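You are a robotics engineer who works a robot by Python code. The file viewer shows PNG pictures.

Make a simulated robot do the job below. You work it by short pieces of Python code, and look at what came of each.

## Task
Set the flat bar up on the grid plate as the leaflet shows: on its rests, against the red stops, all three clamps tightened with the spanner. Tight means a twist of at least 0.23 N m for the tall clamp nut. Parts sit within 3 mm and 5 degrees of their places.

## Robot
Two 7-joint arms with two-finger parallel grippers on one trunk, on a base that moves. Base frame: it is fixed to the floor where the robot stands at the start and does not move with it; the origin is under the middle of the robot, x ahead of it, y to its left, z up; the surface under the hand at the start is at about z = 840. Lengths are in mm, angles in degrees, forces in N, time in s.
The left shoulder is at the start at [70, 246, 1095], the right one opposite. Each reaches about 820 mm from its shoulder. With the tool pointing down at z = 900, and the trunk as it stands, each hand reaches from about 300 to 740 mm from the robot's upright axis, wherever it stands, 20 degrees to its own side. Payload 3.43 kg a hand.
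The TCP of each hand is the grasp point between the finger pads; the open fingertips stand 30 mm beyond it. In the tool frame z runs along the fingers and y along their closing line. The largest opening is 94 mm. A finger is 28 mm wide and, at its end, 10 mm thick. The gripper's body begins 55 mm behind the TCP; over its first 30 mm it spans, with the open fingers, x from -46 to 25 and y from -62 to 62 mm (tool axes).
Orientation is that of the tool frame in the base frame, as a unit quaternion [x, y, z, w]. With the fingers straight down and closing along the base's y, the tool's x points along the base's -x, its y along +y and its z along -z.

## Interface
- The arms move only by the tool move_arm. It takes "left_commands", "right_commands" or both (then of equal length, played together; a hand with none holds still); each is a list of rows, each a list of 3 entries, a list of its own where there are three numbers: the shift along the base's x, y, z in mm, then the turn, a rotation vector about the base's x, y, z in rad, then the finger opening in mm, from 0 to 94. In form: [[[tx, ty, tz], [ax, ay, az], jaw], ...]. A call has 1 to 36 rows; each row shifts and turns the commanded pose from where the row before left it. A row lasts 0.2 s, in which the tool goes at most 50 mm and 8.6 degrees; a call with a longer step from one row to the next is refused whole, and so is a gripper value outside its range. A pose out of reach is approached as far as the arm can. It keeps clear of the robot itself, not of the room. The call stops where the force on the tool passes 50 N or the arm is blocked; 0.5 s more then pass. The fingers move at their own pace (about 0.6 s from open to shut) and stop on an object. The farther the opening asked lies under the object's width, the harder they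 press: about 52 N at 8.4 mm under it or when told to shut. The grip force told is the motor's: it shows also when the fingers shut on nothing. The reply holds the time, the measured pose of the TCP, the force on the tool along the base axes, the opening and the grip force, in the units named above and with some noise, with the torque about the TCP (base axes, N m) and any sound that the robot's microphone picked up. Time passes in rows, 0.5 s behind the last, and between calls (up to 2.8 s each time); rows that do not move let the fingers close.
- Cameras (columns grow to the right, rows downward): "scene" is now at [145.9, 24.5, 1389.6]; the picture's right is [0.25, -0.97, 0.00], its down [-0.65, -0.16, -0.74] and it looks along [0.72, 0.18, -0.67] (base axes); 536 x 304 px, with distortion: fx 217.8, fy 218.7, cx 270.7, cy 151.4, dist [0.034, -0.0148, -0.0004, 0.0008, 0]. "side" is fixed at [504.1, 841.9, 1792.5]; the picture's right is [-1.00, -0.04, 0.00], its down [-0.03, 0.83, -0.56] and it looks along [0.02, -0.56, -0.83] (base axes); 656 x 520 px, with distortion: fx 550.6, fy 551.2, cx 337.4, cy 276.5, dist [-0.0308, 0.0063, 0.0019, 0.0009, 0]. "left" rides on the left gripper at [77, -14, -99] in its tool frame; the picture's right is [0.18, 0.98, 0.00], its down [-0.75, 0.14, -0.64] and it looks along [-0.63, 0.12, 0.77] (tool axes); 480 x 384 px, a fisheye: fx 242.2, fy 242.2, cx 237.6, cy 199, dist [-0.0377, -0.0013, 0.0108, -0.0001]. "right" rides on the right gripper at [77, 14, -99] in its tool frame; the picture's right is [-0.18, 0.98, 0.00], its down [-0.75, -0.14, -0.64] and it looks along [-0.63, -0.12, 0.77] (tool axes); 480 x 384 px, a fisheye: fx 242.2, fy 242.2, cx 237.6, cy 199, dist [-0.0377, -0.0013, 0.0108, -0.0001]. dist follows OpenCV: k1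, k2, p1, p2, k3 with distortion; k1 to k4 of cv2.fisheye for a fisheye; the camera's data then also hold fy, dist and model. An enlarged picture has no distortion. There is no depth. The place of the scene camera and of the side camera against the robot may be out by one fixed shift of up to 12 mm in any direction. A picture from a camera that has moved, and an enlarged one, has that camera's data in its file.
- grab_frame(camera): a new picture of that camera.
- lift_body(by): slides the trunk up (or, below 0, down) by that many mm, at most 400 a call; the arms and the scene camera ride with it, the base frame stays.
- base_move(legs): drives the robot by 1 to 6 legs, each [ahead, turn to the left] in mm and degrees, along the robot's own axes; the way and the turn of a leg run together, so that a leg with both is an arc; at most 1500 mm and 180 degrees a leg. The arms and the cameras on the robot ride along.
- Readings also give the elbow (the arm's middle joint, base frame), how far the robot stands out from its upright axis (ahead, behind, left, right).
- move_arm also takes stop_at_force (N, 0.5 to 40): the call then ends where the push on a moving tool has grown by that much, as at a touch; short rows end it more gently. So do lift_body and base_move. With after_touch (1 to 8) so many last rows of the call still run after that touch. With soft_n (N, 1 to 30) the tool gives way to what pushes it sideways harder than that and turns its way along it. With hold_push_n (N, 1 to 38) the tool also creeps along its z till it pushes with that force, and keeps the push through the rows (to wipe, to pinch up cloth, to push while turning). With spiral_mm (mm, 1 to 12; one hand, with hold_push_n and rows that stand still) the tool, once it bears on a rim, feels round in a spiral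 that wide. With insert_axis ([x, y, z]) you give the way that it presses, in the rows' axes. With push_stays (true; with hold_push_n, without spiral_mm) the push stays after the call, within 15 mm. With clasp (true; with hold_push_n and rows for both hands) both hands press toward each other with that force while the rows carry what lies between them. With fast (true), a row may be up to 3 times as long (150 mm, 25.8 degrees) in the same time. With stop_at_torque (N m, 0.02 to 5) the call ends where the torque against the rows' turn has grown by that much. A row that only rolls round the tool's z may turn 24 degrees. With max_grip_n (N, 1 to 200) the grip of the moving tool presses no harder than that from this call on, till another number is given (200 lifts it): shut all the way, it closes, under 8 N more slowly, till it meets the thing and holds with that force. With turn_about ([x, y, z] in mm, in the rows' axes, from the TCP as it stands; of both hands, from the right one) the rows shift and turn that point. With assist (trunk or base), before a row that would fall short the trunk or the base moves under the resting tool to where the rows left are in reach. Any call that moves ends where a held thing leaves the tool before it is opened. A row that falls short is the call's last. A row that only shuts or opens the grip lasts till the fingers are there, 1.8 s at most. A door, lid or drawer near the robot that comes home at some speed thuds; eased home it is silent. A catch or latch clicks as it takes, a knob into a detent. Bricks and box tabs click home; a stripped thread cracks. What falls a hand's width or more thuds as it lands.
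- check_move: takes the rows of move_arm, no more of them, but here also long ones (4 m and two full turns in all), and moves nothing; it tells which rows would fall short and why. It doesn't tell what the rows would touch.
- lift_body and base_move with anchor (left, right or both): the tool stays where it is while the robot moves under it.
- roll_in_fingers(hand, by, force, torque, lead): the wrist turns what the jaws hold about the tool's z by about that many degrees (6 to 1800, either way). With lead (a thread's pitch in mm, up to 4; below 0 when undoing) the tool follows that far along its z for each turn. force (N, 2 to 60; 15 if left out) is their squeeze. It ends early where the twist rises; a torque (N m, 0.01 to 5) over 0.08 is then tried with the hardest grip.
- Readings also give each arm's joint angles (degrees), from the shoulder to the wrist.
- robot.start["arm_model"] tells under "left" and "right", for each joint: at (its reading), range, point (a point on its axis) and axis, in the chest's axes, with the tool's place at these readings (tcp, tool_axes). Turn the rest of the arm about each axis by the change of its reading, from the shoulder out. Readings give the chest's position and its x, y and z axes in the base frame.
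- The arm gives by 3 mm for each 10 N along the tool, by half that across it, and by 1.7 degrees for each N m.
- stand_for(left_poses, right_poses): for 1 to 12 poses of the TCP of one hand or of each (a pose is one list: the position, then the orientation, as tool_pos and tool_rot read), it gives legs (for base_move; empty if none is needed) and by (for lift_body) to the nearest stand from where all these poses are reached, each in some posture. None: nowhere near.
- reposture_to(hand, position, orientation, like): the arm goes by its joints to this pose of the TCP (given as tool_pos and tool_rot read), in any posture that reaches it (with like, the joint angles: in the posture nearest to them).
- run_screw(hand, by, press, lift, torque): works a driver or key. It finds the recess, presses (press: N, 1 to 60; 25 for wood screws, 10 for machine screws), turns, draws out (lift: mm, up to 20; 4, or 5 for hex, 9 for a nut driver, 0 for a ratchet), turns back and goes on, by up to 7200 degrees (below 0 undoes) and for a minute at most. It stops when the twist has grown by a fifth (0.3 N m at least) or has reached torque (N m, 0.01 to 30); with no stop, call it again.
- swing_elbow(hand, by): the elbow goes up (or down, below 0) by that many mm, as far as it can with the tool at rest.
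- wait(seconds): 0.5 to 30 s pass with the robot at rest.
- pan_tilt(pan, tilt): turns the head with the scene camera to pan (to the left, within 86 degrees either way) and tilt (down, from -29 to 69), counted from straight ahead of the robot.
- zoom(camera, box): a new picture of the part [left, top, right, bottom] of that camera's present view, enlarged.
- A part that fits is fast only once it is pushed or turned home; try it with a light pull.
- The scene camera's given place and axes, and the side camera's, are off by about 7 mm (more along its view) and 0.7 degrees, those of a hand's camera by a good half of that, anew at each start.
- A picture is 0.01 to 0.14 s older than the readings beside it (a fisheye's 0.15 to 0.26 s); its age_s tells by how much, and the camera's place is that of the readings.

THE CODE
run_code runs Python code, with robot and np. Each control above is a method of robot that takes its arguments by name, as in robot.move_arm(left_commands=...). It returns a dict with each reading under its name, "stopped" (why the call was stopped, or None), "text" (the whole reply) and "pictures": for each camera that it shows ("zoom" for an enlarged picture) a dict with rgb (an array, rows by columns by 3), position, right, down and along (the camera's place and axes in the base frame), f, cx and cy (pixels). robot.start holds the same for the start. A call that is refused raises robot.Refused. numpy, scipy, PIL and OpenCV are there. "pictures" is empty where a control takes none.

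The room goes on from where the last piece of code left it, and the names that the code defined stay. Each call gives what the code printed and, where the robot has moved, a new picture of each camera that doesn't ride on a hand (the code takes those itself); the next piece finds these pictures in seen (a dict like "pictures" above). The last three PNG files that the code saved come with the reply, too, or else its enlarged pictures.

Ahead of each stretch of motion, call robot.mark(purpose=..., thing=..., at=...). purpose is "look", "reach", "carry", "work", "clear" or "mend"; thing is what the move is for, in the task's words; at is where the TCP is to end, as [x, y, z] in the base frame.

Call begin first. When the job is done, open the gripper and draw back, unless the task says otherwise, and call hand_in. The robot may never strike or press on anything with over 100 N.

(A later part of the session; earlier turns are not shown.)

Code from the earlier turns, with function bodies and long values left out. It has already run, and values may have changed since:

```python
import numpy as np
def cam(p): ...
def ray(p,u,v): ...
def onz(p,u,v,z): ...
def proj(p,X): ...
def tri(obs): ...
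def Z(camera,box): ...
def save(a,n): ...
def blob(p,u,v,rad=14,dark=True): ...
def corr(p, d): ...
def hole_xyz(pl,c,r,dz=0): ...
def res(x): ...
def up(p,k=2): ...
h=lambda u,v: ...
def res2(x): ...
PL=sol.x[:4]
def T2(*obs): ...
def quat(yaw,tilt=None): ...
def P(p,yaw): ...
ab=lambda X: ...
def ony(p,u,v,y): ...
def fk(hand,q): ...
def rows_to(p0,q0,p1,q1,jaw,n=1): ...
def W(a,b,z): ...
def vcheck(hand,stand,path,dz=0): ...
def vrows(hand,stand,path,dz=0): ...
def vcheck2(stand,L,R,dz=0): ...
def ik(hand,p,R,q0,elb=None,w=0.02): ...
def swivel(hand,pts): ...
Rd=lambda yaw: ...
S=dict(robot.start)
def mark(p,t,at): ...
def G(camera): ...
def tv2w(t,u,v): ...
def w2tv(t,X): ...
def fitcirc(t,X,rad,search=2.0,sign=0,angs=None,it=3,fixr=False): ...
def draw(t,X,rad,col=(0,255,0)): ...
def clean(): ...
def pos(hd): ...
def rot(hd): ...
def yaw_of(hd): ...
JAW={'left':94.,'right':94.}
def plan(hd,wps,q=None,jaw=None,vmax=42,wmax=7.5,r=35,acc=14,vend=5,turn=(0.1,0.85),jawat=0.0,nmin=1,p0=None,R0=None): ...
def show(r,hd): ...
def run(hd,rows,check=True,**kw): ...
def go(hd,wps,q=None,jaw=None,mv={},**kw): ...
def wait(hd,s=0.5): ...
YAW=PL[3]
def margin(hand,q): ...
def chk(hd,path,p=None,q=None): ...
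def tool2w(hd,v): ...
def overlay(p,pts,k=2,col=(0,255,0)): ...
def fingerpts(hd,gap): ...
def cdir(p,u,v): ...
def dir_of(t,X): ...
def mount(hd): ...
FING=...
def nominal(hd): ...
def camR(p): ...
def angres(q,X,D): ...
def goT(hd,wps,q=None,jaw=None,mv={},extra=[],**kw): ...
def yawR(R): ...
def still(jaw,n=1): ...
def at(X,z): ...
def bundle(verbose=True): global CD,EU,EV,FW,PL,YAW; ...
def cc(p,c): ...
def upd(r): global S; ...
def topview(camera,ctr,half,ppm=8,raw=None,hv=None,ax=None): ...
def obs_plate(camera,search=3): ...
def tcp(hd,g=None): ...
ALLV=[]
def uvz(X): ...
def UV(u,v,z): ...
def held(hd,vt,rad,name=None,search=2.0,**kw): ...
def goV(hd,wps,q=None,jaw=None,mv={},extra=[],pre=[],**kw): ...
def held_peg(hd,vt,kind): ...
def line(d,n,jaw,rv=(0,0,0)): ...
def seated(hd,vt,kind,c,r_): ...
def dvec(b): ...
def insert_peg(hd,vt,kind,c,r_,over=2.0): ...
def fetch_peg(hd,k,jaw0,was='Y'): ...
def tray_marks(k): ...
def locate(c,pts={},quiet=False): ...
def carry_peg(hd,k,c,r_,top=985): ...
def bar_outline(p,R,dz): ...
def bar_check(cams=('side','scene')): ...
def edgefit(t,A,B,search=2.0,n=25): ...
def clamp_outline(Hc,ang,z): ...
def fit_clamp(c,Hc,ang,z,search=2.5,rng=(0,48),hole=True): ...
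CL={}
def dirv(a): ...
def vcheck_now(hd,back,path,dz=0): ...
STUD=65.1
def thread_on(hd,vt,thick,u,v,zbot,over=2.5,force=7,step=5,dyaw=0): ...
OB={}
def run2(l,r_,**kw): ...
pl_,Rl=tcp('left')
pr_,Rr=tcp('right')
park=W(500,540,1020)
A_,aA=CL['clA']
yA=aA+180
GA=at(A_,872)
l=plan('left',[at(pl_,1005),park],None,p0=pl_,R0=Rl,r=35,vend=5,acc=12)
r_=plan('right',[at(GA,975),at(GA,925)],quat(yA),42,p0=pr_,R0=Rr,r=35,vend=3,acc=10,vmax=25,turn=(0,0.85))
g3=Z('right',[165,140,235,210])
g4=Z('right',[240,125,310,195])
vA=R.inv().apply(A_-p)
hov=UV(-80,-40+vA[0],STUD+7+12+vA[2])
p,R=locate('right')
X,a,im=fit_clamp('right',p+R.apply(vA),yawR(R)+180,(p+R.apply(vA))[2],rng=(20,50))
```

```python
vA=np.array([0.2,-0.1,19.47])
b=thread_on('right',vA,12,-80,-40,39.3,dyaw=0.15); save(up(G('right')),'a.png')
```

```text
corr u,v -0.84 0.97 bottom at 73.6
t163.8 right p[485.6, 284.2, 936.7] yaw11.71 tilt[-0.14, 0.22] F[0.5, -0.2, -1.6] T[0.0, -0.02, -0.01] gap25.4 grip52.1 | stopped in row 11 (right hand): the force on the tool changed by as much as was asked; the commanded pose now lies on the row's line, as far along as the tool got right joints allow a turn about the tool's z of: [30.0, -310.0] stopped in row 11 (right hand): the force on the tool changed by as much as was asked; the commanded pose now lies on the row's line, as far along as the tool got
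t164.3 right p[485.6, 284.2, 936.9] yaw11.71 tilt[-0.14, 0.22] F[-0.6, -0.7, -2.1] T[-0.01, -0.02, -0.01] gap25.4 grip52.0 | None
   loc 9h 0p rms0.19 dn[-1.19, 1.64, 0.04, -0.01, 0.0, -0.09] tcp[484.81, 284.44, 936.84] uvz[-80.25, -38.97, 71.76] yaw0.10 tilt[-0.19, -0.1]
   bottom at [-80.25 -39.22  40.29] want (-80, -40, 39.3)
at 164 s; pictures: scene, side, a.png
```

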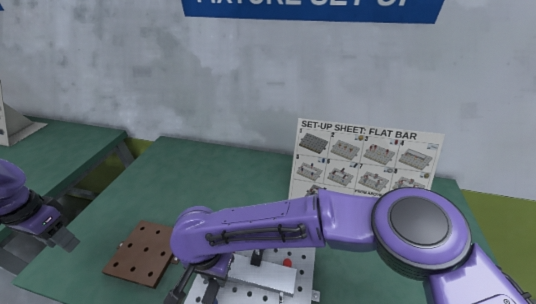

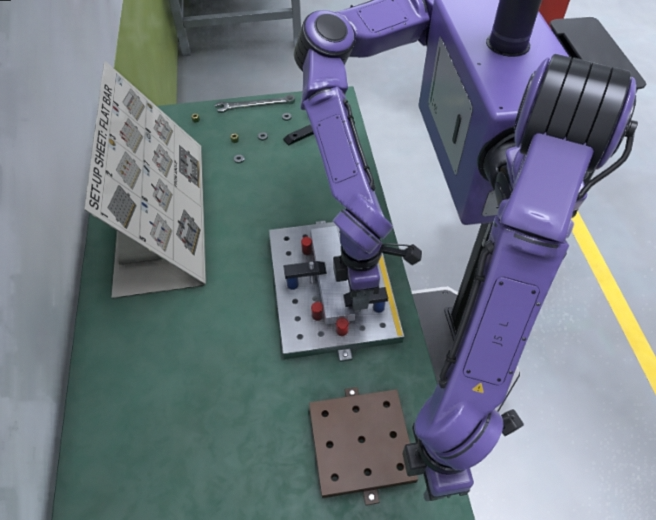

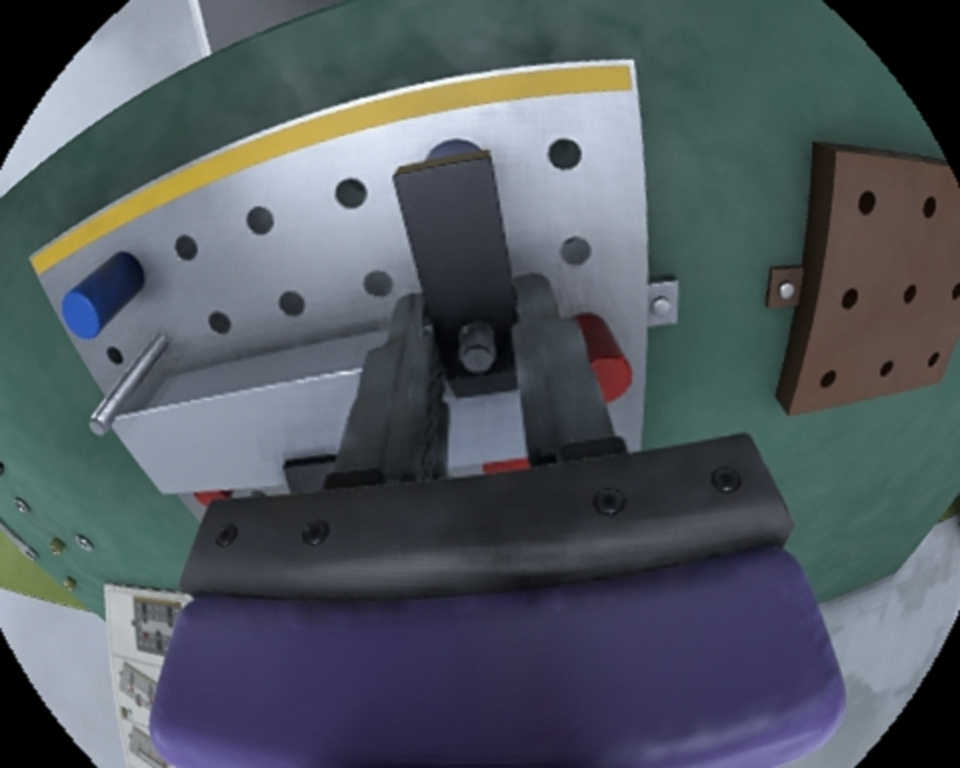

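```python
p,R=tcp('right'); B_,aB=CL['clB']; yB=aB+180; GBk=at(B_,872)
mark('clear','clamp',at(p,990)); run('right',still(40))
mark('reach','clamp',GBk)
goV('right',[at(p,995),at(GBk,975),at(GBk,874)],quat(yB),40,r=35,vend=3,acc=12,extra=still(40),turn=(0.2,0.8))
LM={k+'h':(at(OB[k],845.8),6.25) for k in('wA','wB','wC')}
p,R=locate('right',pts={'bh':(B_,5.8)})
assert np.linalg.norm((p-GBk)[:2])<5
run('right',line(at(GBk,871.8)-p,1,40,rv=[0,0,np.radians(yB-yawR(R))])+still(0))
p,R=locate('right',pts={'bh':(B_,5.8)})
vA=R.inv().apply(B_-p); print(vA)
mark('carry','clamp',UV(80,-40,71))
hov=UV(80,-40+vA[0],STUD+7+12+vA[2])
goV('right',[at(p,990),at(hov,990),hov],quat(YAW),r=40,vend=3,acc=11,extra=still(0),turn=(0.15,0.8))
p,R=locate('right')
X,a,im=fit_clamp('right',p+R.apply(vA),yawR(R)+180,(p+R.apply(vA))[2],rng=(20,50)); vX=R.inv().apply(X-p); print(uvz(X),a-YAW,vX); save(im,'b.png'); save(G('right'),'a.png')
```

```text
t164.9 right p[485.8, 284.5, 936.8] yaw11.71 tilt[-0.14, 0.22] F[0.3, 0.4, -0.1] T[0.01, -0.04, -0.03] gap40.4 grip0.0 | None right joints allow a turn about the tool's z of: [30.0, -310.0]
t169.3 right p[657.2, -231.2, 875.7] yaw37.56 tilt[-0.11, -0.04] F[0.4, -0.4, 0.1] T[0.0, 0.01, -0.03] gap40.4 grip0.1 | None right joints allow a turn about the tool's z of: [130.0, -210.0]
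   loc 0h 1p rms0.15 dn[-0.14, 1.35, -0.27, -0.03, -0.0, 0.0] tcp[657.34, -230.4, 875.5] uvz[458.79, 26.36, 10.42] yaw25.82 tilt[-0.01, 0.09]
t169.9 right p[654.2, -230.4, 871.8] yaw37.09 tilt[0.0, 0.0] F[1.1, -0.2, 3.6] T[-0.06, 0.1, -0.01] gap25.3 grip52.1 | None right joints allow a turn about the tool's z of: [130.0, -210.0]
   loc 0h 1p rms0.24 dn[-1.73, -0.42, -0.24, 0.01, -0.03, -0.0] tcp[654.82, -230.53, 871.85] uvz[458.41, 23.87, 6.77] yaw25.34 tilt[-0.01, 0.02]
[-0.51226595 -0.11743626 19.8475352 ]
t173.5 right p[515.0, 126.1, 968.6] yaw11.82 tilt[0.0, 0.0] F[0.3, -0.2, -0.9] T[0.0, -0.02, -0.01] gap25.3 grip51.9 | None right joints allow a turn about the tool's z of: [80.0, -330.0]
   loc 9h 0p rms0.38 dn[-1.64, 2.76, -3.62, 0.13, -0.12, -0.04] tcp[512.55, 125.0, 972.65] uvz[81.52, -43.9, 107.58] yaw0.05 tilt[0.11, -0.09]
   clamp right [513.04 125.05 952.8 ] r 5.88 0.77 ang 191.67 [[-0.06, -0.31, 1.0], [0.07, 0.23, 1.0]]
[ 81.56344334 -43.41112782  87.72886875] 180.0549741745968 [-5.19160921e-01 -5.96423197e-03  1.98473086e+01]
at 173 s; pictures: scene, side, b.png, a.png
```

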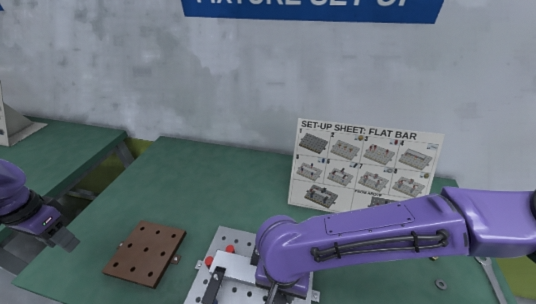

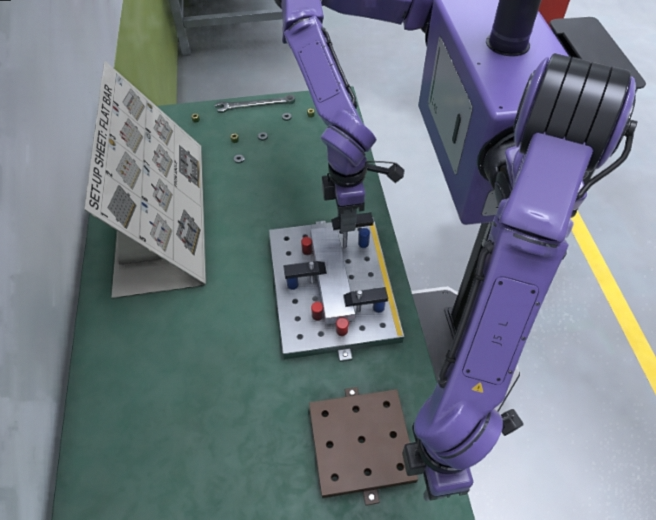

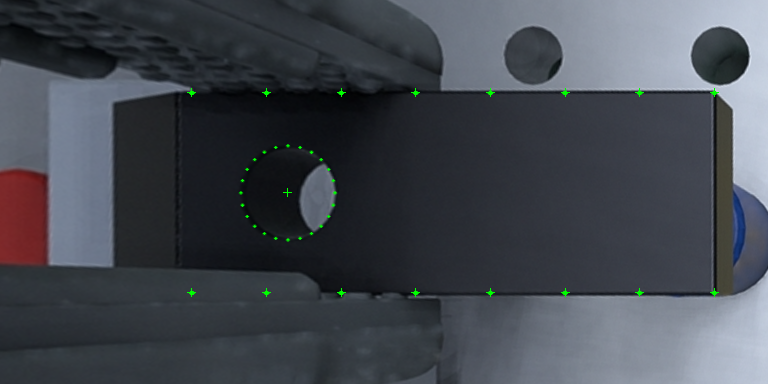

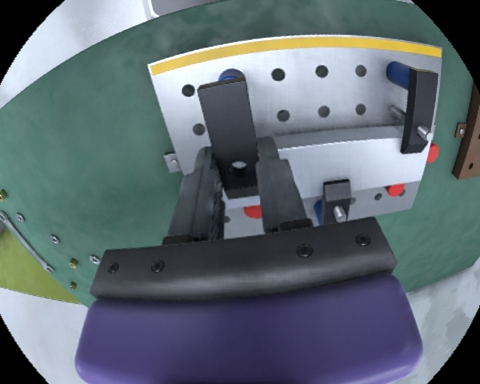

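```python
ALLV.pop()
wait('right'); p,R=locate('right'); print(uvz(p+R.apply(vX)))
```

```text
t174.0 right p[514.8, 126.2, 968.6] yaw11.82 tilt[0.0, 0.0] F[-1.0, 0.0, -1.7] T[0.03, -0.03, -0.03] gap25.3 grip52.0 | None
   loc 9h 0p rms0.45 dn[-0.74, 1.68, -0.46, 0.11, -0.07, 0.03] tcp[513.59, 126.1, 969.49] uvz[80.65, -42.66, 104.41] yaw0.07 tilt[0.03, -0.04]
[ 80.66755526 -42.15759325  84.56248529]
at 174 s; pictures: scene, side, 1150_zoom.png, 1151_zoom.png, 1152_zoom.png
```

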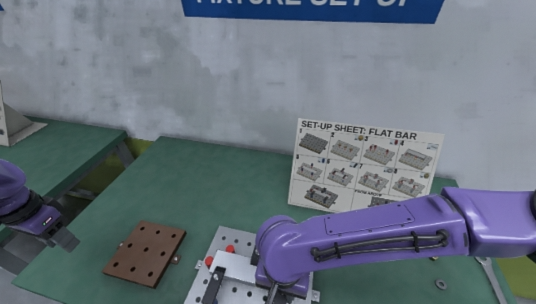

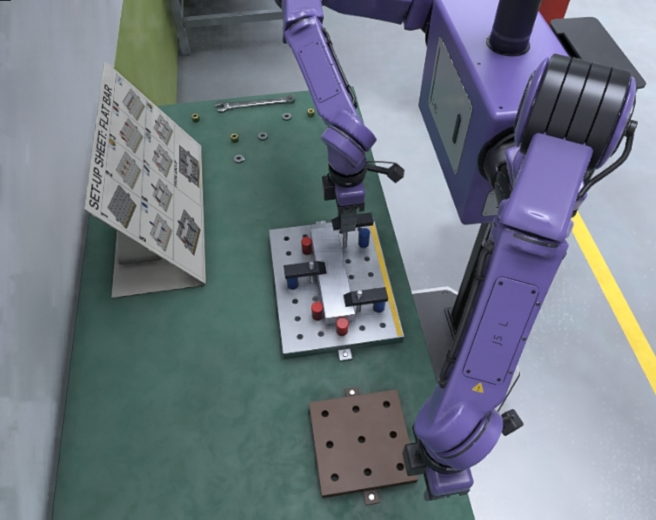

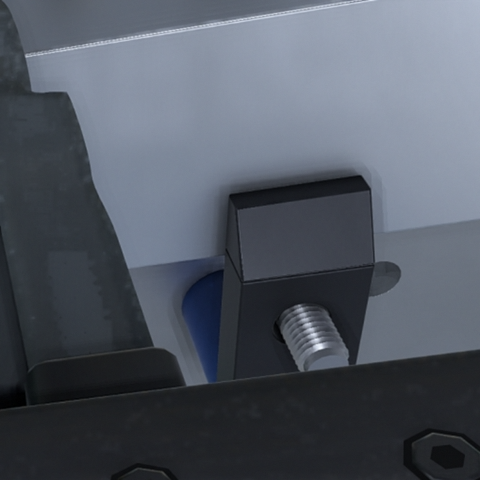

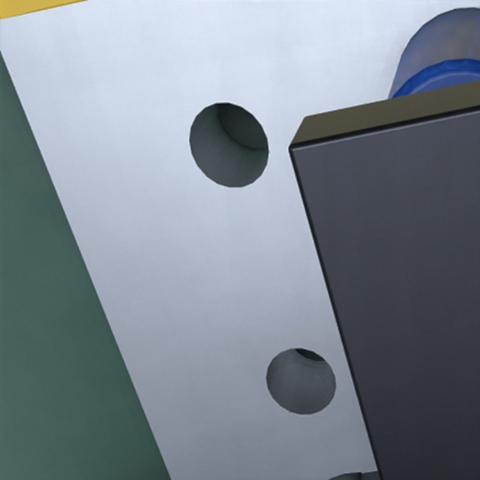

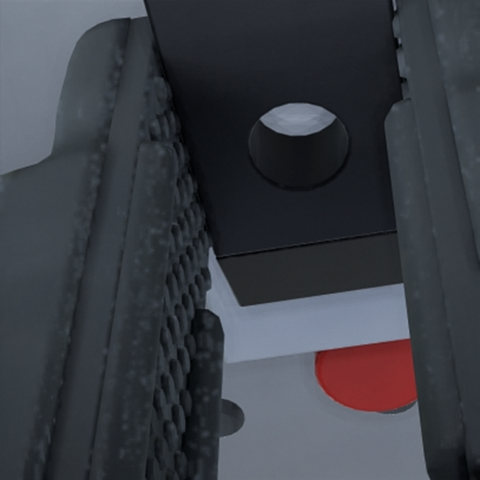

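```python
b=thread_on('right',vX,12,80,-40,39.3,dyaw=-0.05); save(G('right'),'a.png')
```

```text
corr u,v -0.67 2.17 bottom at 72.6
t176.4 right p[517.6, 128.0, 937.2] yaw11.82 tilt[0.0, 0.0] F[0.2, 0.5, -1.9] T[0.0, -0.06, -0.01] gap25.3 grip52.1 | stopped in row 9 (right hand): the force on the tool changed by as much as was asked; the commanded pose now lies on the row's line, as far along as the tool got right joints allow a turn about the tool's z of: [80.0, -330.0] stopped in row 9 (right hand): the force on the tool changed by as much as was asked; the commanded pose now lies on the row's line, as far along as the tool got
t176.9 right p[517.5, 128.1, 937.4] yaw11.82 tilt[0.0, 0.0] F[0.4, 0.1, -0.9] T[-0.03, -0.02, 0.0] gap25.3 grip52.2 | None
   loc 9h 0p rms0.22 dn[-1.13, 0.44, -0.12, 0.1, -0.12, -0.02] tcp[515.85, 127.24, 938.14] uvz[79.98, -40.22, 73.06] yaw0.11 tilt[0.02, -0.11]
   bottom at [ 80.   -39.76  41.21] want (80, -40, 39.3)
at 177 s; pictures: scene, side, a.png
```

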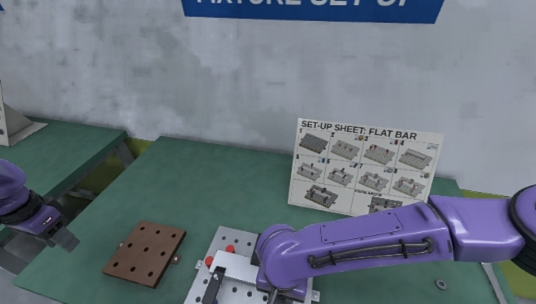

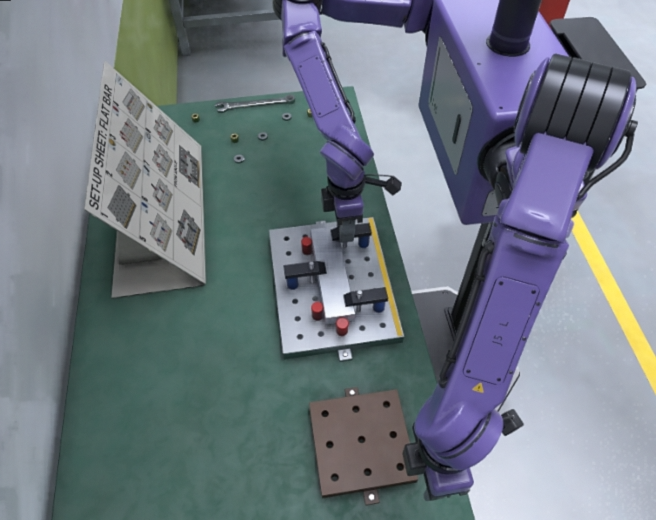

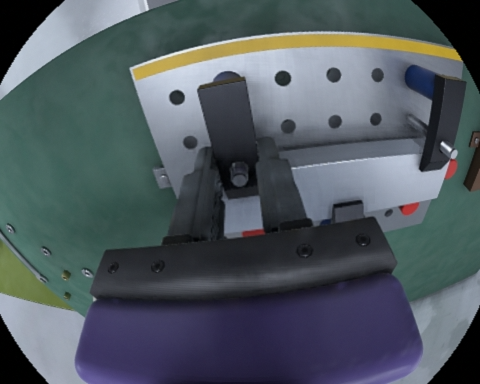

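```python
WT=845.8
def fetch_small(k,thing,was,jaw_rel,jaw,yaw,ztop,rad,touch=True,zg=871.5,up_=990):
    p,R=tcp('right'); g=at(OB[k],zg)
    mark('clear',was,at(p,up_))
    if jaw_rel: run('right',still(jaw_rel))
    mark('reach',thing,g)
    goV('right',[at(p,up_),at(g,965),at(g,876.5 if touch else zg+1.5)],quat(yaw),jaw,r=35,vend=4,acc=12,turn=(0.15,0.85),jawat=0.2)
    if touch: run('right',line([0,0,-11],5,jaw)+still(jaw,1),stop_at_force=3)
    wait('right')
    p,R=locate('right',pts={k:(at(OB[k],ztop),rad)}); print('   off',(g-p).round(2))
    return p,R
p,R=fetch_small('wA','washer','clamp',40,38,YAW,WT,12.2)
t=topview('right',at(OB['wA'],WT),24,ppm=10); save(draw(t,at(OB['wA'],WT),12.25),'b.png')
locate('side',quiet=True)
for (u,v,a) in((0,40,YAW),(-80,-40,YAW+180),(80,-40,YAW+180)):
    X,a2,im=fit_clamp('side',UV(u,v,0),a,PL[2]+51.3,hole=False,rng=(15,50)); print(round(a2-a,2))
save(topview('side',UV(0,0,51.3),150,ppm=4,hv=110),'a.png')
```

```text
t177.4 right p[517.7, 128.4, 937.4] yaw11.82 tilt[0.0, 0.0] F[0.6, 0.1, -0.3] T[0.0, 0.0, 0.02] gap40.4 grip0.0 | None right joints allow a turn about the tool's z of: [80.0, -330.0]
t181.1 right p[786.3, -150.9, 876.6] yaw11.82 tilt[0.0, 0.0] F[-0.6, 0.9, 0.6] T[-0.05, -0.01, 0.03] gap38.3 grip0.0 | None right joints allow a turn about the tool's z of: [110.0, -240.0]
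t182.6 right p[786.0, -149.5, 870.9] yaw11.82 tilt[0.11, 0.01] F[0.2, 0.9, -0.5] T[0.04, 0.0, 0.03] gap38.3 grip0.0 | stopped in row 5 (right hand): the force on the tool changed by as much as was asked; the commanded pose now lies on the row's line, as far along as the tool got right joints allow a turn about the tool's z of: [110.0, -230.0] stopped in row 5 (right hand): the force on the tool changed by as much as was asked; the commanded pose now lies on the row's line, as far along as the tool got
t183.1 right p[786.0, -149.5, 870.9] yaw11.82 tilt[0.11, 0.01] F[0.8, -0.9, -0.4] T[0.0, 0.0, -0.02] gap38.3 grip0.1 | None
   loc 0h 1p rms0.11 dn[-0.77, 0.28, 0.0, -0.01, -0.02, -0.0] tcp[785.64, -149.6, 870.61] uvz[405.48, 168.31, 5.54] yaw0.21 tilt[0.03, 0.1]
   off [0.64 1.32 0.89]
   clamp side [578.32 221.74 916.38] r 5.9 0 ang 11.59 [[-0.03, -1.49, 1.0], [-0.03, -0.91, 1.0]]
-0.03
   clamp side [483.85 283.99 916.38] r 5.9 0 ang 191.71 [[0.08, -0.14, 1.0], [0.11, 0.43, 0.88]]
0.09
   clamp side [516.06 127.27 916.38] r 5.9 0 ang 191.85 [[0.25, 0.39, 1.0], [0.22, 0.96, 1.0]]
0.23
at 183 s; pictures: scene, side, b.png, a.png
```

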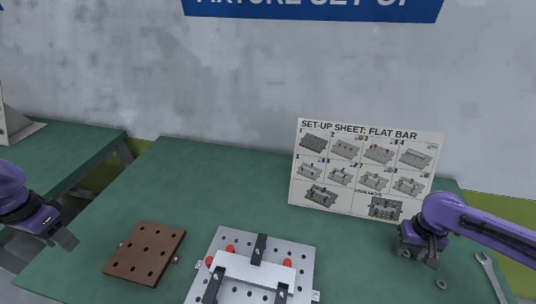

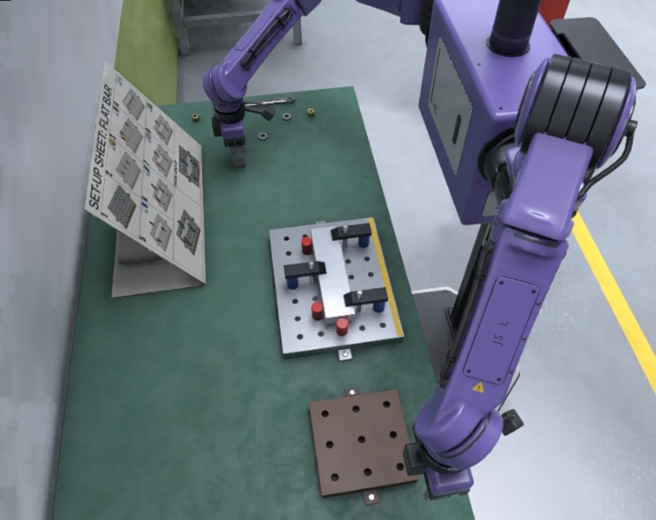

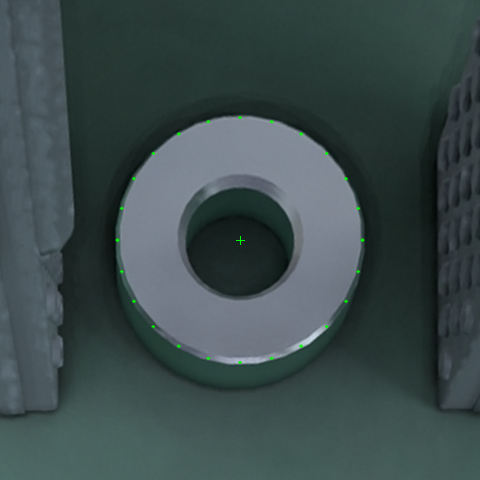

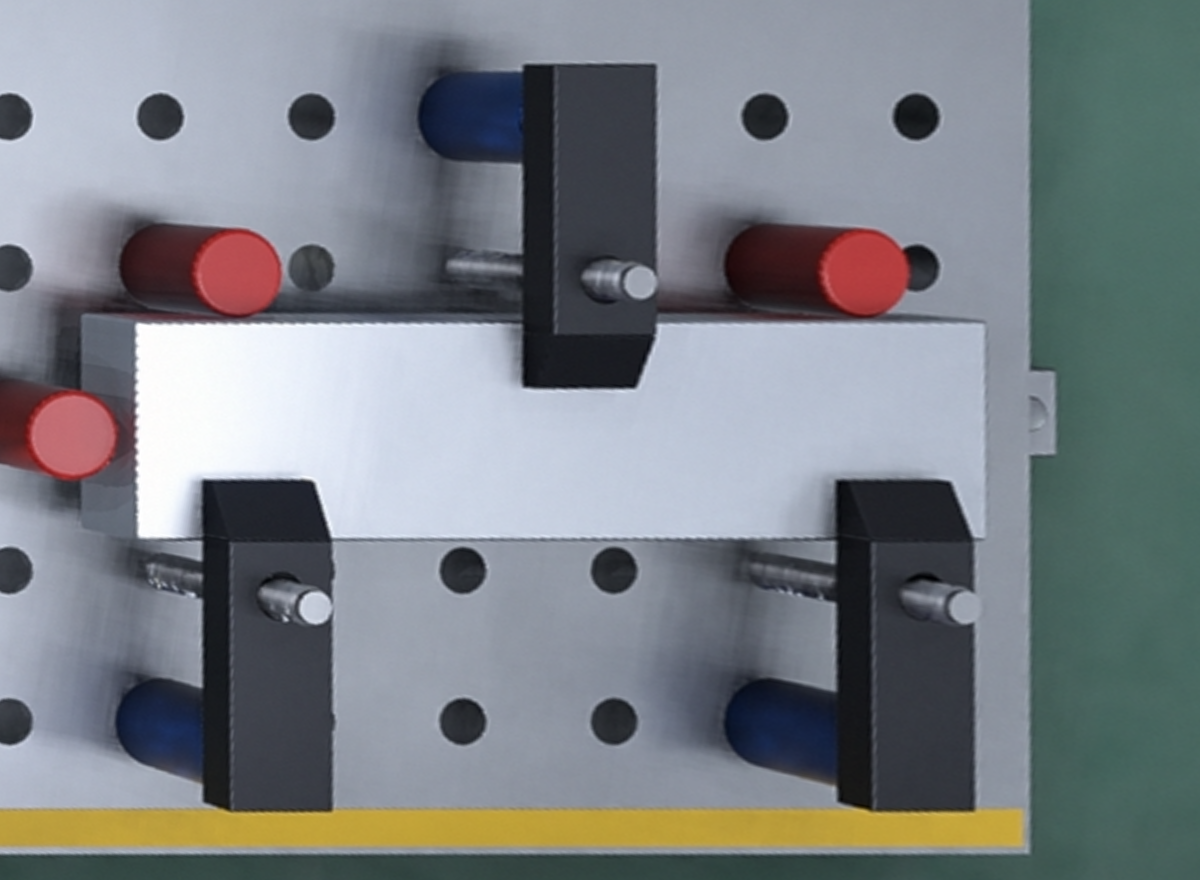

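```python
def held_washer(vt,name='b.png'):
    p,R=tcp('right'); X0=p+R.apply(vt); t=topview('right',X0,20,ppm=14)
    X,rr,fr=fitcirc(t,X0,12.25,search=2.5,angs=list(range(50,131,3))+list(range(230,311,3)))
    X2,r2,f2=fitcirc(t,X,6.25,search=0.5)
    print('   washer outer',R.inv().apply(X-p).round(2),round(rr,2),round(fr,2),'inner',R.inv().apply(X2-p).round(2),round(r2,2),round(f2,2))
    draw(t,X,rr); save(draw(t,X2,r2,(255,0,0)),name); a=R.inv().apply(X-p); b=R.inv().apply(X2-p)
    return np.array([a[0],b[1] if f2>0.6 else a[1],vt[2]])
def carry_washer(k,u,v):
    p,R=tcp('right'); g=at(OB[k],870.9); mark('reach','washer',g)
    run('right',line(at(g,p[2]+0.2)-p,1,38)+still(0))
    p,R=locate('right',pts={},quiet=True); z=(p[2]+g[2])/2
    vt=np.array([0,0,z-845.3])
    mark('carry','washer',UV(u,v,82))
    hov=UV(u,v,STUD+6+31)
    goV('right',[at(g,985),at(hov,985),hov],quat(YAW),r=35,vend=3,acc=11,turn=(0.15,0.8))
    wait('right'); p,R=locate('right'); vt=held_washer(vt); print('   washer at',uvz(p+R.apply(vt)).round(2)); return vt
vt=carry_washer('wA',0,40); save(up(G('right')),'a.png')
```

```text
t183.8 right p[787.6, -148.2, 871.0] yaw11.82 tilt[0.0, 0.0] F[0.2, -0.7, 0.0] T[-0.01, 0.0, -0.01] gap23.4 grip52.2 | None right joints allow a turn about the tool's z of: [110.0, -230.0]
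t187.7 right p[580.0, 221.7, 968.0] yaw11.25 tilt[-0.23, -0.02] F[-0.1, 0.6, -0.2] T[-0.02, 0.0, 0.01] gap23.4 grip52.1 | None right joints allow a turn about the tool's z of: [80.0, -310.0]
t188.2 right p[580.2, 221.4, 968.1] yaw11.25 tilt[-0.23, -0.02] F[0.4, 0.1, -0.3] T[0.01, -0.02, -0.01] gap23.4 grip51.7 | None
   loc 8h 0p rms0.24 dn[-0.16, 1.28, 0.19, -0.02, 0.04, -0.01] tcp[579.12, 221.77, 968.48] uvz[0.13, 40.79, 103.4] yaw-0.33 tilt[-0.13, -0.11]
   washer outer [ 0.2   0.04 25.33] 13.63 0.8 inner [ 0.09  0.14 25.33] 6.34 0.94
   washer at [-7.000e-02  4.054e+01  7.808e+01]
at 188 s; pictures: scene, side, b.png, a.png
```

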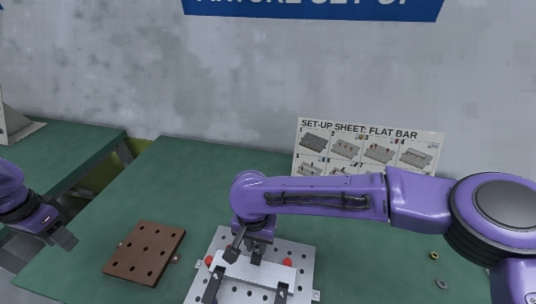

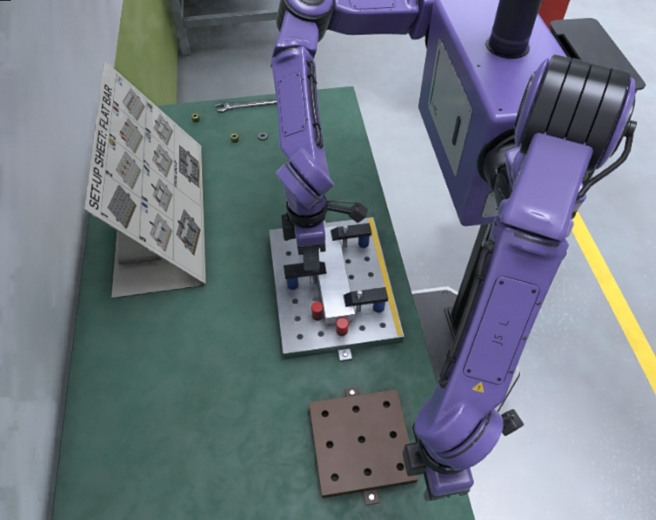

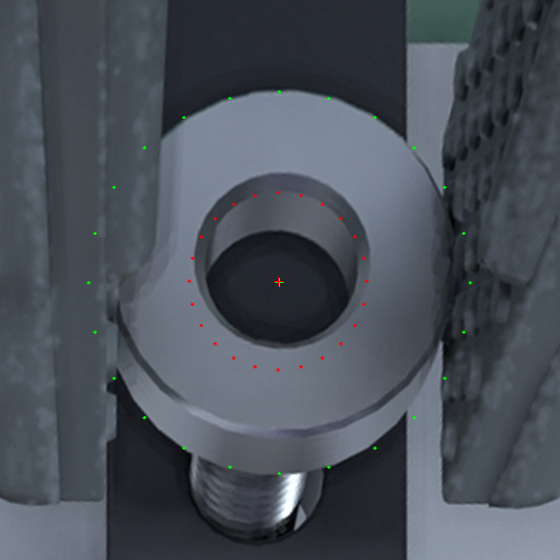

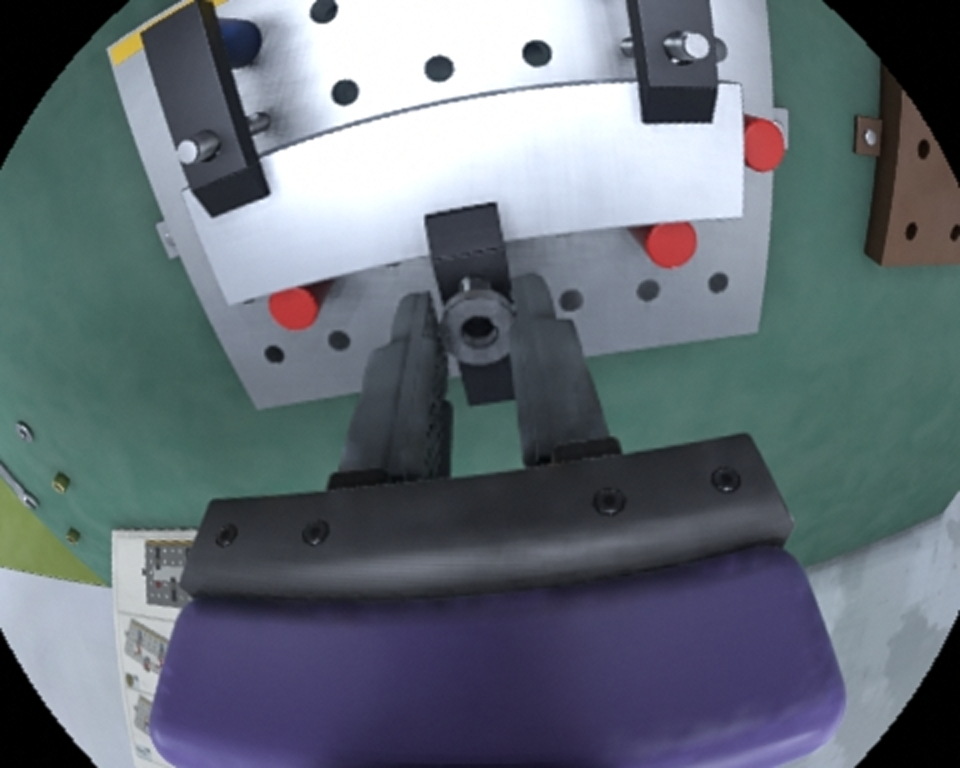

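```python
def held_washer(vt,name='b.png'):
    p,R=tcp('right'); X0=p+R.apply(vt); t=topview('right',X0,20,ppm=14); a0=yawR(R)-YAW
    X,rr,fr=fitcirc(t,X0,12.25,search=3.0,angs=np.arange(35,126,3)+a0,fixr=True)
    X2,r2,f2=fitcirc(t,X,6.25,search=0.5)
    print('   washer outer',R.inv().apply(X-p).round(2),round(rr,2),round(fr,2),'inner',R.inv().apply(X2-p).round(2),round(r2,2),round(f2,2))
    draw(t,X,rr); save(draw(t,X2,r2,(255,0,0)),name); a=R.inv().apply(X-p); b=R.inv().apply(X2-p)
    m=(a+b)/2 if f2>0.6 and np.linalg.norm(a-b)<0.6 else a
    return np.array([m[0],m[1],vt[2]])
vt=held_washer(np.array([0,0,25.33]))
assert abs(vt[0]+1.4)<0.4
b=thread_on('right',vt,5.3,0,40,51.5,force=5,step=4); save(up(G('right')),'a.png')
```

```text
washer outer [-1.28 -0.13 25.33] 12.25 0.97 inner [-1.38 -0.16 25.33] 6.28 1.0
   corr u,v -0.21 -2.06 bottom at 72.8
t189.8 right p[578.5, 221.5, 958.9] yaw11.25 tilt[-0.13, 0.1] F[1.2, 1.5, -1.4] T[0.02, -0.05, -0.05] gap23.4 grip51.9 | stopped in row 5 (right hand): the force on the tool changed by as much as was asked; the commanded pose now lies on the row's line, as far along as the tool got right joints allow a turn about the tool's z of: [80.0, -310.0] stopped in row 5 (right hand): the force on the tool changed by as much as was asked; the commanded pose now lies on the row's line, as far along as the tool got
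t190.3 right p[578.5, 221.5, 958.9] yaw11.25 tilt[-0.11, -0.01] F[2.6, 1.0, -1.4] T[0.05, -0.04, 0.0] gap23.4 grip51.9 | None
   loc 8h 0p rms0.21 dn[-1.21, -0.52, -0.51, 0.09, 0.01, -0.06] tcp[576.74, 220.95, 958.88] uvz[0.46, 38.3, 93.81] yaw-0.36 tilt[-0.16, -0.02]
   bottom at [ 0.53 39.62 63.18] want (0, 40, 51.5)
at 190 s; pictures: scene, side, b.png, a.png
```

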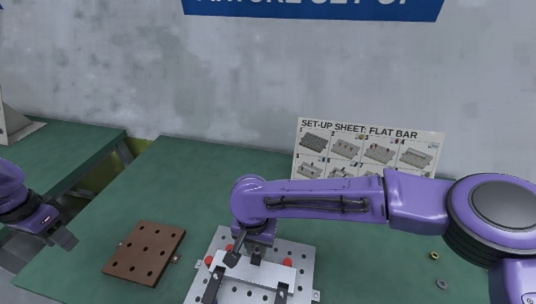

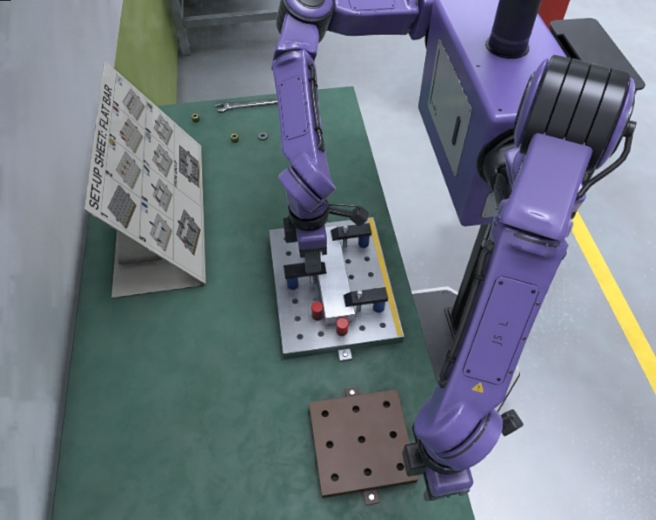

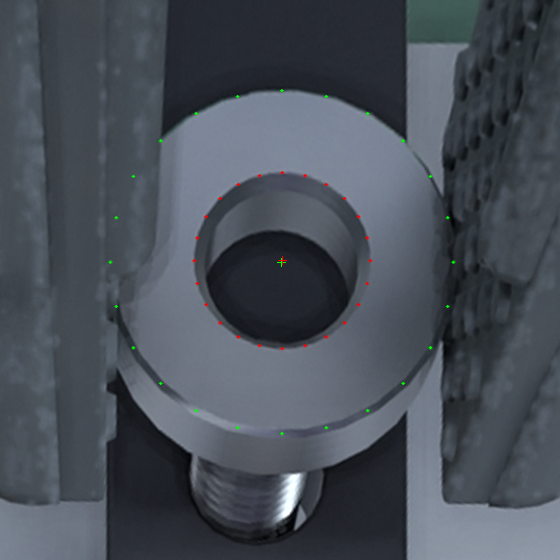

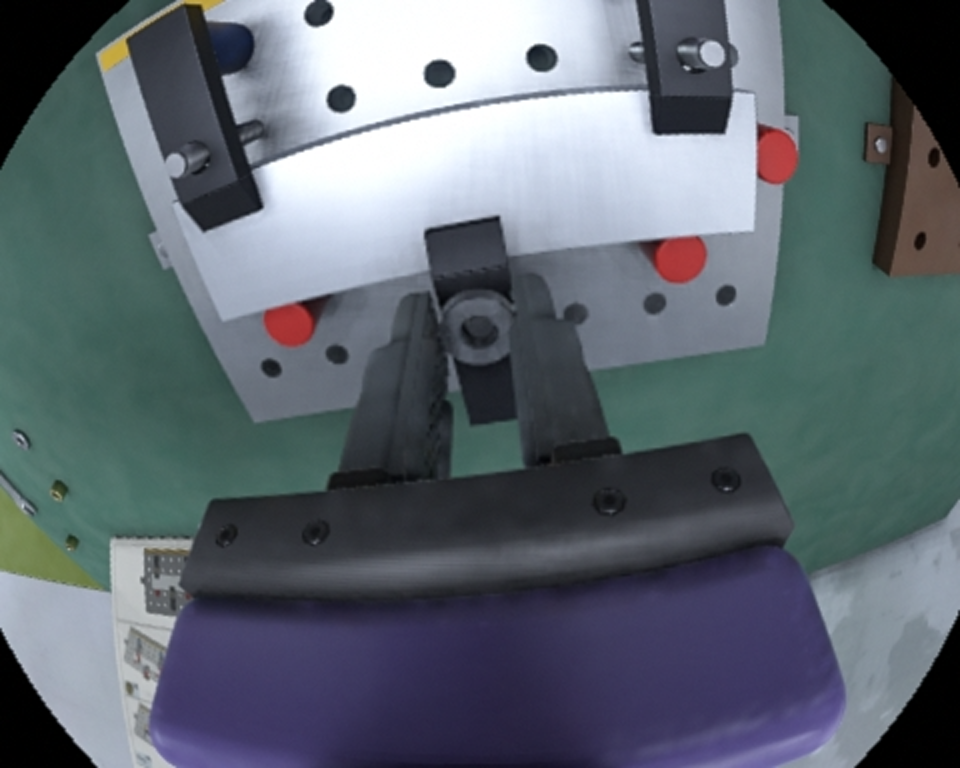

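```python
mark('carry','washer',UV(0,38.7,82))
r=run('right',line(dvec([-0.7,0.7,0]),1,0)+line([0,0,-14],4,0)+still(0,2),stop_at_force=9)
wait('right'); p,R=locate('right'); v2=held_washer(vt); print(uvz(p+R.apply(vt+[0,0,5.3]))); save(G('right'),'a.png')
```

```text
t191.9 right p[577.6, 222.0, 948.2] yaw11.36 tilt[-0.01, 0.11] F[3.6, 0.5, 4.9] T[0.02, -0.13, 0.02] gap23.4 grip52.1 | None right joints allow a turn about the tool's z of: [80.0, -300.0]
t192.4 right p[577.6, 222.0, 948.2] yaw11.36 tilt[-0.01, 0.11] F[2.4, 0.6, 4.0] T[0.01, -0.11, -0.04] gap23.4 grip51.8 | None
   loc 7h 0p rms0.33 dn[-0.07, 0.43, 0.15, 0.03, 0.01, 0.02] tcp[576.47, 221.49, 947.82] uvz[-0.13, 38.15, 82.74] yaw-0.34 tilt[-0.11, 0.14]
   washer outer [-1.28 -0.15 25.33] 12.25 1.0 inner [-1.66 -0.19 25.33] 6.25 1.0
[-3.66564073e-02  3.95474716e+01  5.21174611e+01]
at 192 s; pictures: scene, side, b.png, a.png
```

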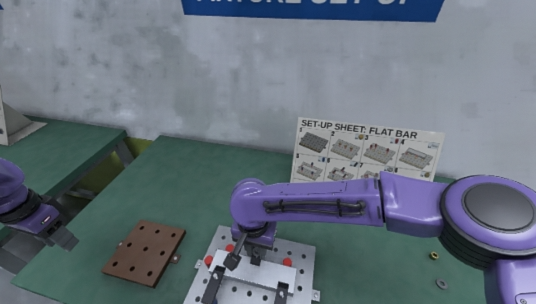

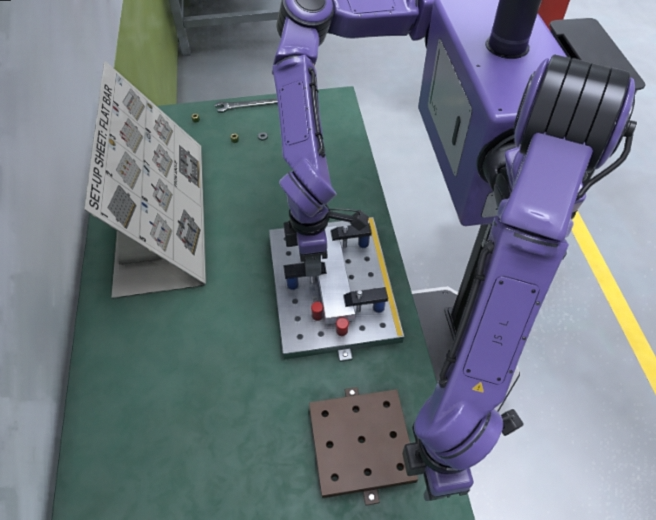

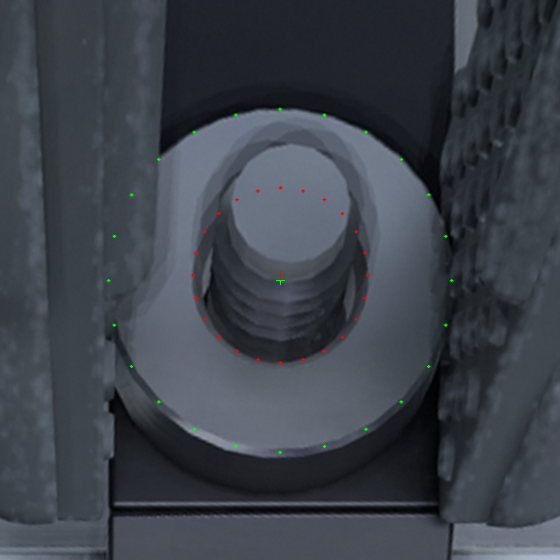

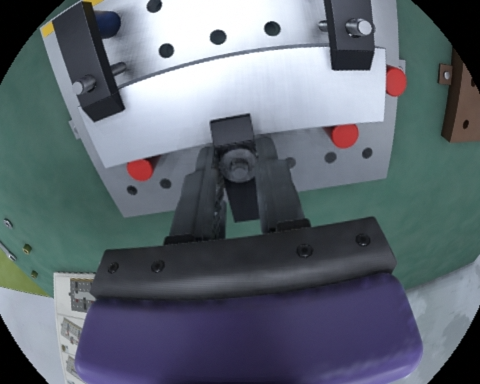

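```python
mark('clear','washer',UV(0,39,125)); run('right',line([0,0,1.2],1,36))
p,R=fetch_small('wB','washer','washer',None,38,YAW,WT,12.2)
assert np.linalg.norm((p-OB['wB'])[:2])<5 and p[2]<872.5
vt=carry_washer('wB',-80,-40)
b=thread_on('right',vt,5.3,-80,-40,52,force=9,step=4,over=1.5); save(G('right'),'a.png')
```

```text
t193.3 right p[577.4, 222.5, 947.9] yaw11.25 tilt[-0.34, -0.03] F[0.0, 0.4, 0.7] T[0.01, -0.01, 0.01] gap35.3 grip0.1 | None right joints allow a turn about the tool's z of: [80.0, -300.0]
t197.4 right p[738.4, -233.0, 875.3] yaw12.05 tilt[0.26, -0.32] F[0.3, -0.2, 0.0] T[-0.01, -0.01, 0.02] gap37.5 grip0.0 | None right joints allow a turn about the tool's z of: [220.0, -230.0]
t199.0 right p[739.2, -234.1, 870.6] yaw11.93 tilt[0.14, -0.22] F[0.7, -0.3, -0.5] T[0.02, 0.0, -0.03] gap37.5 grip0.1 | stopped in row 5 (right hand): the force on the tool changed by as much as was asked; the commanded pose now lies on the row's line, as far along as the tool got right joints allow a turn about the tool's z of: [220.0, -230.0] stopped in row 5 (right hand): the force on the tool changed by as much as was asked; the commanded pose now lies on the row's line, as far along as the tool got
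t199.5 right p[738.8, -235.0, 870.1] yaw11.93 tilt[0.25, -0.2] F[0.0, -0.1, 0.7] T[0.0, 0.0, -0.01] gap37.5 grip0.0 | None
   loc 0h 1p rms0.17 dn[-0.34, 1.12, 0.51, -0.03, -0.01, 0.0] tcp[738.85, -234.47, 870.56] uvz[479.19, 105.38, 5.49] yaw0.18 tilt[0.22, 0.21]
   off [-0.95  2.31  0.94]
t200.2 right p[737.4, -232.7, 869.1] yaw11.93 tilt[0.15, -0.33] F[1.9, -0.1, 0.1] T[0.0, -0.01, 0.02] gap23.4 grip52.3 | None right joints allow a turn about the tool's z of: [220.0, -230.0]
t204.8 right p[485.7, 283.4, 966.9] yaw11.48 tilt[-0.1, -0.13] F[-0.4, 0.5, 0.6] T[0.0, 0.0, 0.01] gap23.4 grip52.1 | None right joints allow a turn about the tool's z of: [30.0, -310.0]
t205.3 right p[485.8, 283.5, 966.9] yaw11.48 tilt[-0.11, -0.01] F[0.0, 0.0, -0.6] T[0.04, 0.02, 0.02] gap23.4 grip51.4 | None
   loc 9h 0p rms0.20 dn[-0.56, -0.23, -0.4, 0.07, -0.0, -0.01] tcp[485.21, 283.55, 968.31] uvz[-79.29, -38.75, 103.23] yaw-0.20 tilt[0.08, -0.2]
   washer outer [-0.82 -0.13 24.95] 12.25 0.94 inner [-0.87 -0.13 24.95] 6.25 1.0
   washer at [-79.13 -37.99  78.28]
   corr u,v -0.88 -1.99 bottom at 73.0
t207.2 right p[484.1, 284.3, 947.0] yaw11.36 tilt[-0.24, 0.09] F[0.4, 1.5, 5.6] T[0.01, 0.0, 0.02] gap23.4 grip52.2 | None right joints allow a turn about the tool's z of: [20.0, -310.0]
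   loc 9h 0p rms0.24 dn[-0.34, 0.04, -0.27, 0.03, 0.04, -0.08] tcp[483.28, 283.39, 947.68] uvz[-79.52, -40.68, 82.6] yaw-0.19 tilt[0.02, -0.2]
   bottom at [-79.38 -39.94  52.34] want (-80, -40, 52)
at 207 s; pictures: scene, side, b.png, a.png
```

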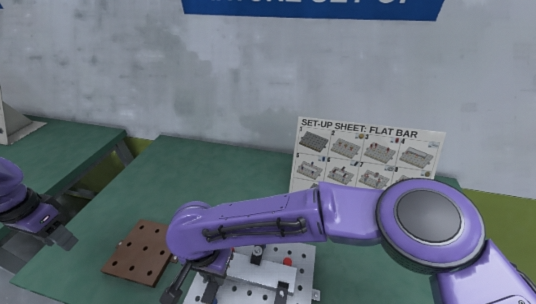

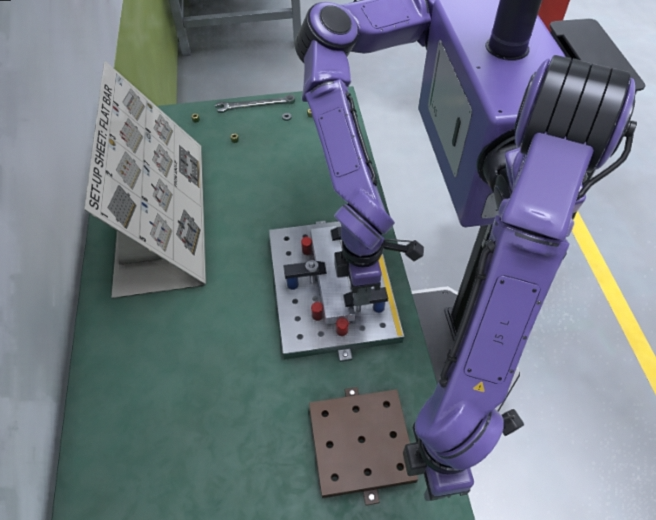

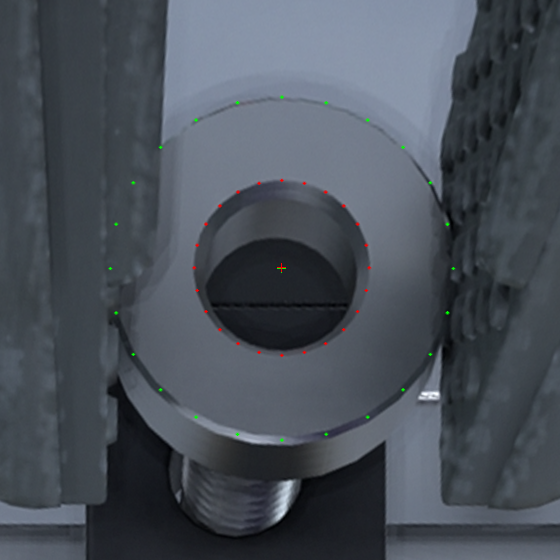

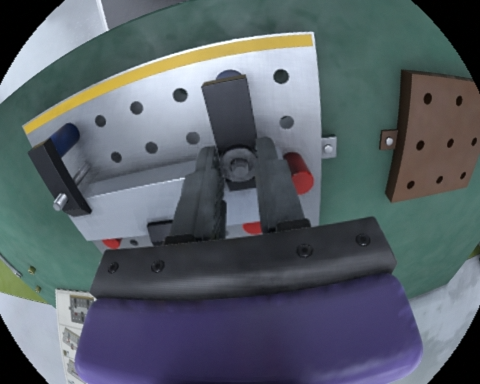

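```python
mark('clear','washer',UV(-80,-40,125)); run('right',line([0,0,1.6],1,36))
p,R=fetch_small('wC','washer','washer',None,38,YAW,WT,12.2)
assert np.linalg.norm((p-OB['wC'])[:2])<5 and p[2]<872.5
vt=carry_washer('wC',80,-40)
b=thread_on('right',vt,5.3,80,-40,52,force=9,step=4,over=1.5); save(G('right'),'a.png')
```

```text
t207.9 right p[483.7, 283.2, 944.8] yaw11.36 tilt[-0.23, -0.02] F[0.2, -0.1, -0.5] T[-0.04, -0.05, -0.01] gap36.6 grip0.0 | None right joints allow a turn about the tool's z of: [20.0, -310.0]
t212.7 right p[687.4, -311.2, 877.2] yaw11.48 tilt[-0.23, -0.02] F[-0.3, -0.3, -0.6] T[-0.01, 0.0, 0.0] gap38.6 grip0.0 | None right joints allow a turn about the tool's z of: [120.0, -220.0]
t214.2 right p[686.6, -312.5, 869.9] yaw11.48 tilt[-0.23, -0.02] F[0.0, 0.4, 0.1] T[0.01, 0.0, 0.01] gap38.6 grip0.1 | stopped in row 5 (right hand): the force on the tool changed by as much as was asked; the commanded pose now lies on the row's line, as far along as the tool got right joints allow a turn about the tool's z of: [120.0, -220.0] stopped in row 5 (right hand): the force on the tool changed by as much as was asked; the commanded pose now lies on the row's line, as far along as the tool got
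t214.7 right p[686.6, -312.5, 869.9] yaw11.48 tilt[-0.23, -0.02] F[-0.3, -0.1, 0.6] T[0.01, 0.02, -0.01] gap38.6 grip0.0 | None
   loc 0h 1p rms0.17 dn[-2.34, 0.78, 1.41, -0.02, -0.03, -0.0] tcp[685.37, -312.1, 870.42] uvz[544.46, 37.37, 5.34] yaw-0.10 tilt[-0.05, -0.06]
   off [-0.65  1.09  1.08]
t215.4 right p[685.5, -310.8, 871.0] yaw11.48 tilt[-0.23, -0.02] F[-0.1, 0.0, 0.1] T[-0.02, -0.02, -0.02] gap23.1 grip52.4 | None right joints allow a turn about the tool's z of: [120.0, -220.0]
t219.4 right p[517.4, 127.2, 967.2] yaw11.36 tilt[-0.24, 0.09] F[0.3, -0.6, -0.2] T[0.02, 0.04, 0.01] gap23.0 grip51.4 | None right joints allow a turn about the tool's z of: [80.0, -330.0]
t219.9 right p[517.3, 127.2, 967.0] yaw11.48 tilt[-0.23, -0.02] F[0.2, -0.3, -0.4] T[-0.01, 0.0, 0.01] gap23.0 grip52.2 | None
   loc 9h 0p rms0.29 dn[-1.62, 0.0, -0.57, 0.11, -0.05, 0.02] tcp[515.47, 127.3, 967.25] uvz[79.85, -40.58, 102.17] yaw-0.19 tilt[-0.02, -0.14]
   washer outer [-0.47 -0.03 25.43] 12.25 0.97 inner [-0.44 -0.04 25.43] 6.28 1.0
   washer at [ 79.88 -40.18  76.74]
   corr u,v 0.12 0.19 bottom at 71.4
t221.6 right p[516.2, 127.6, 946.4] yaw11.48 tilt[0.13, -0.1] F[1.3, -3.0, 2.1] T[-0.07, -0.02, 0.02] gap23.0 grip52.5 | None right joints allow a turn about the tool's z of: [80.0, -330.0]
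   loc 9h 0p rms0.20 dn[-0.99, 0.89, -0.53, 0.04, -0.02, 0.03] tcp[515.46, 127.94, 948.04] uvz[79.23, -40.45, 82.97] yaw-0.17 tilt[0.08, -0.04]
   bottom at [ 79.31 -40.02  52.23] want (80, -40, 52)
at 222 s; pictures: scene, side, b.png, a.png
```

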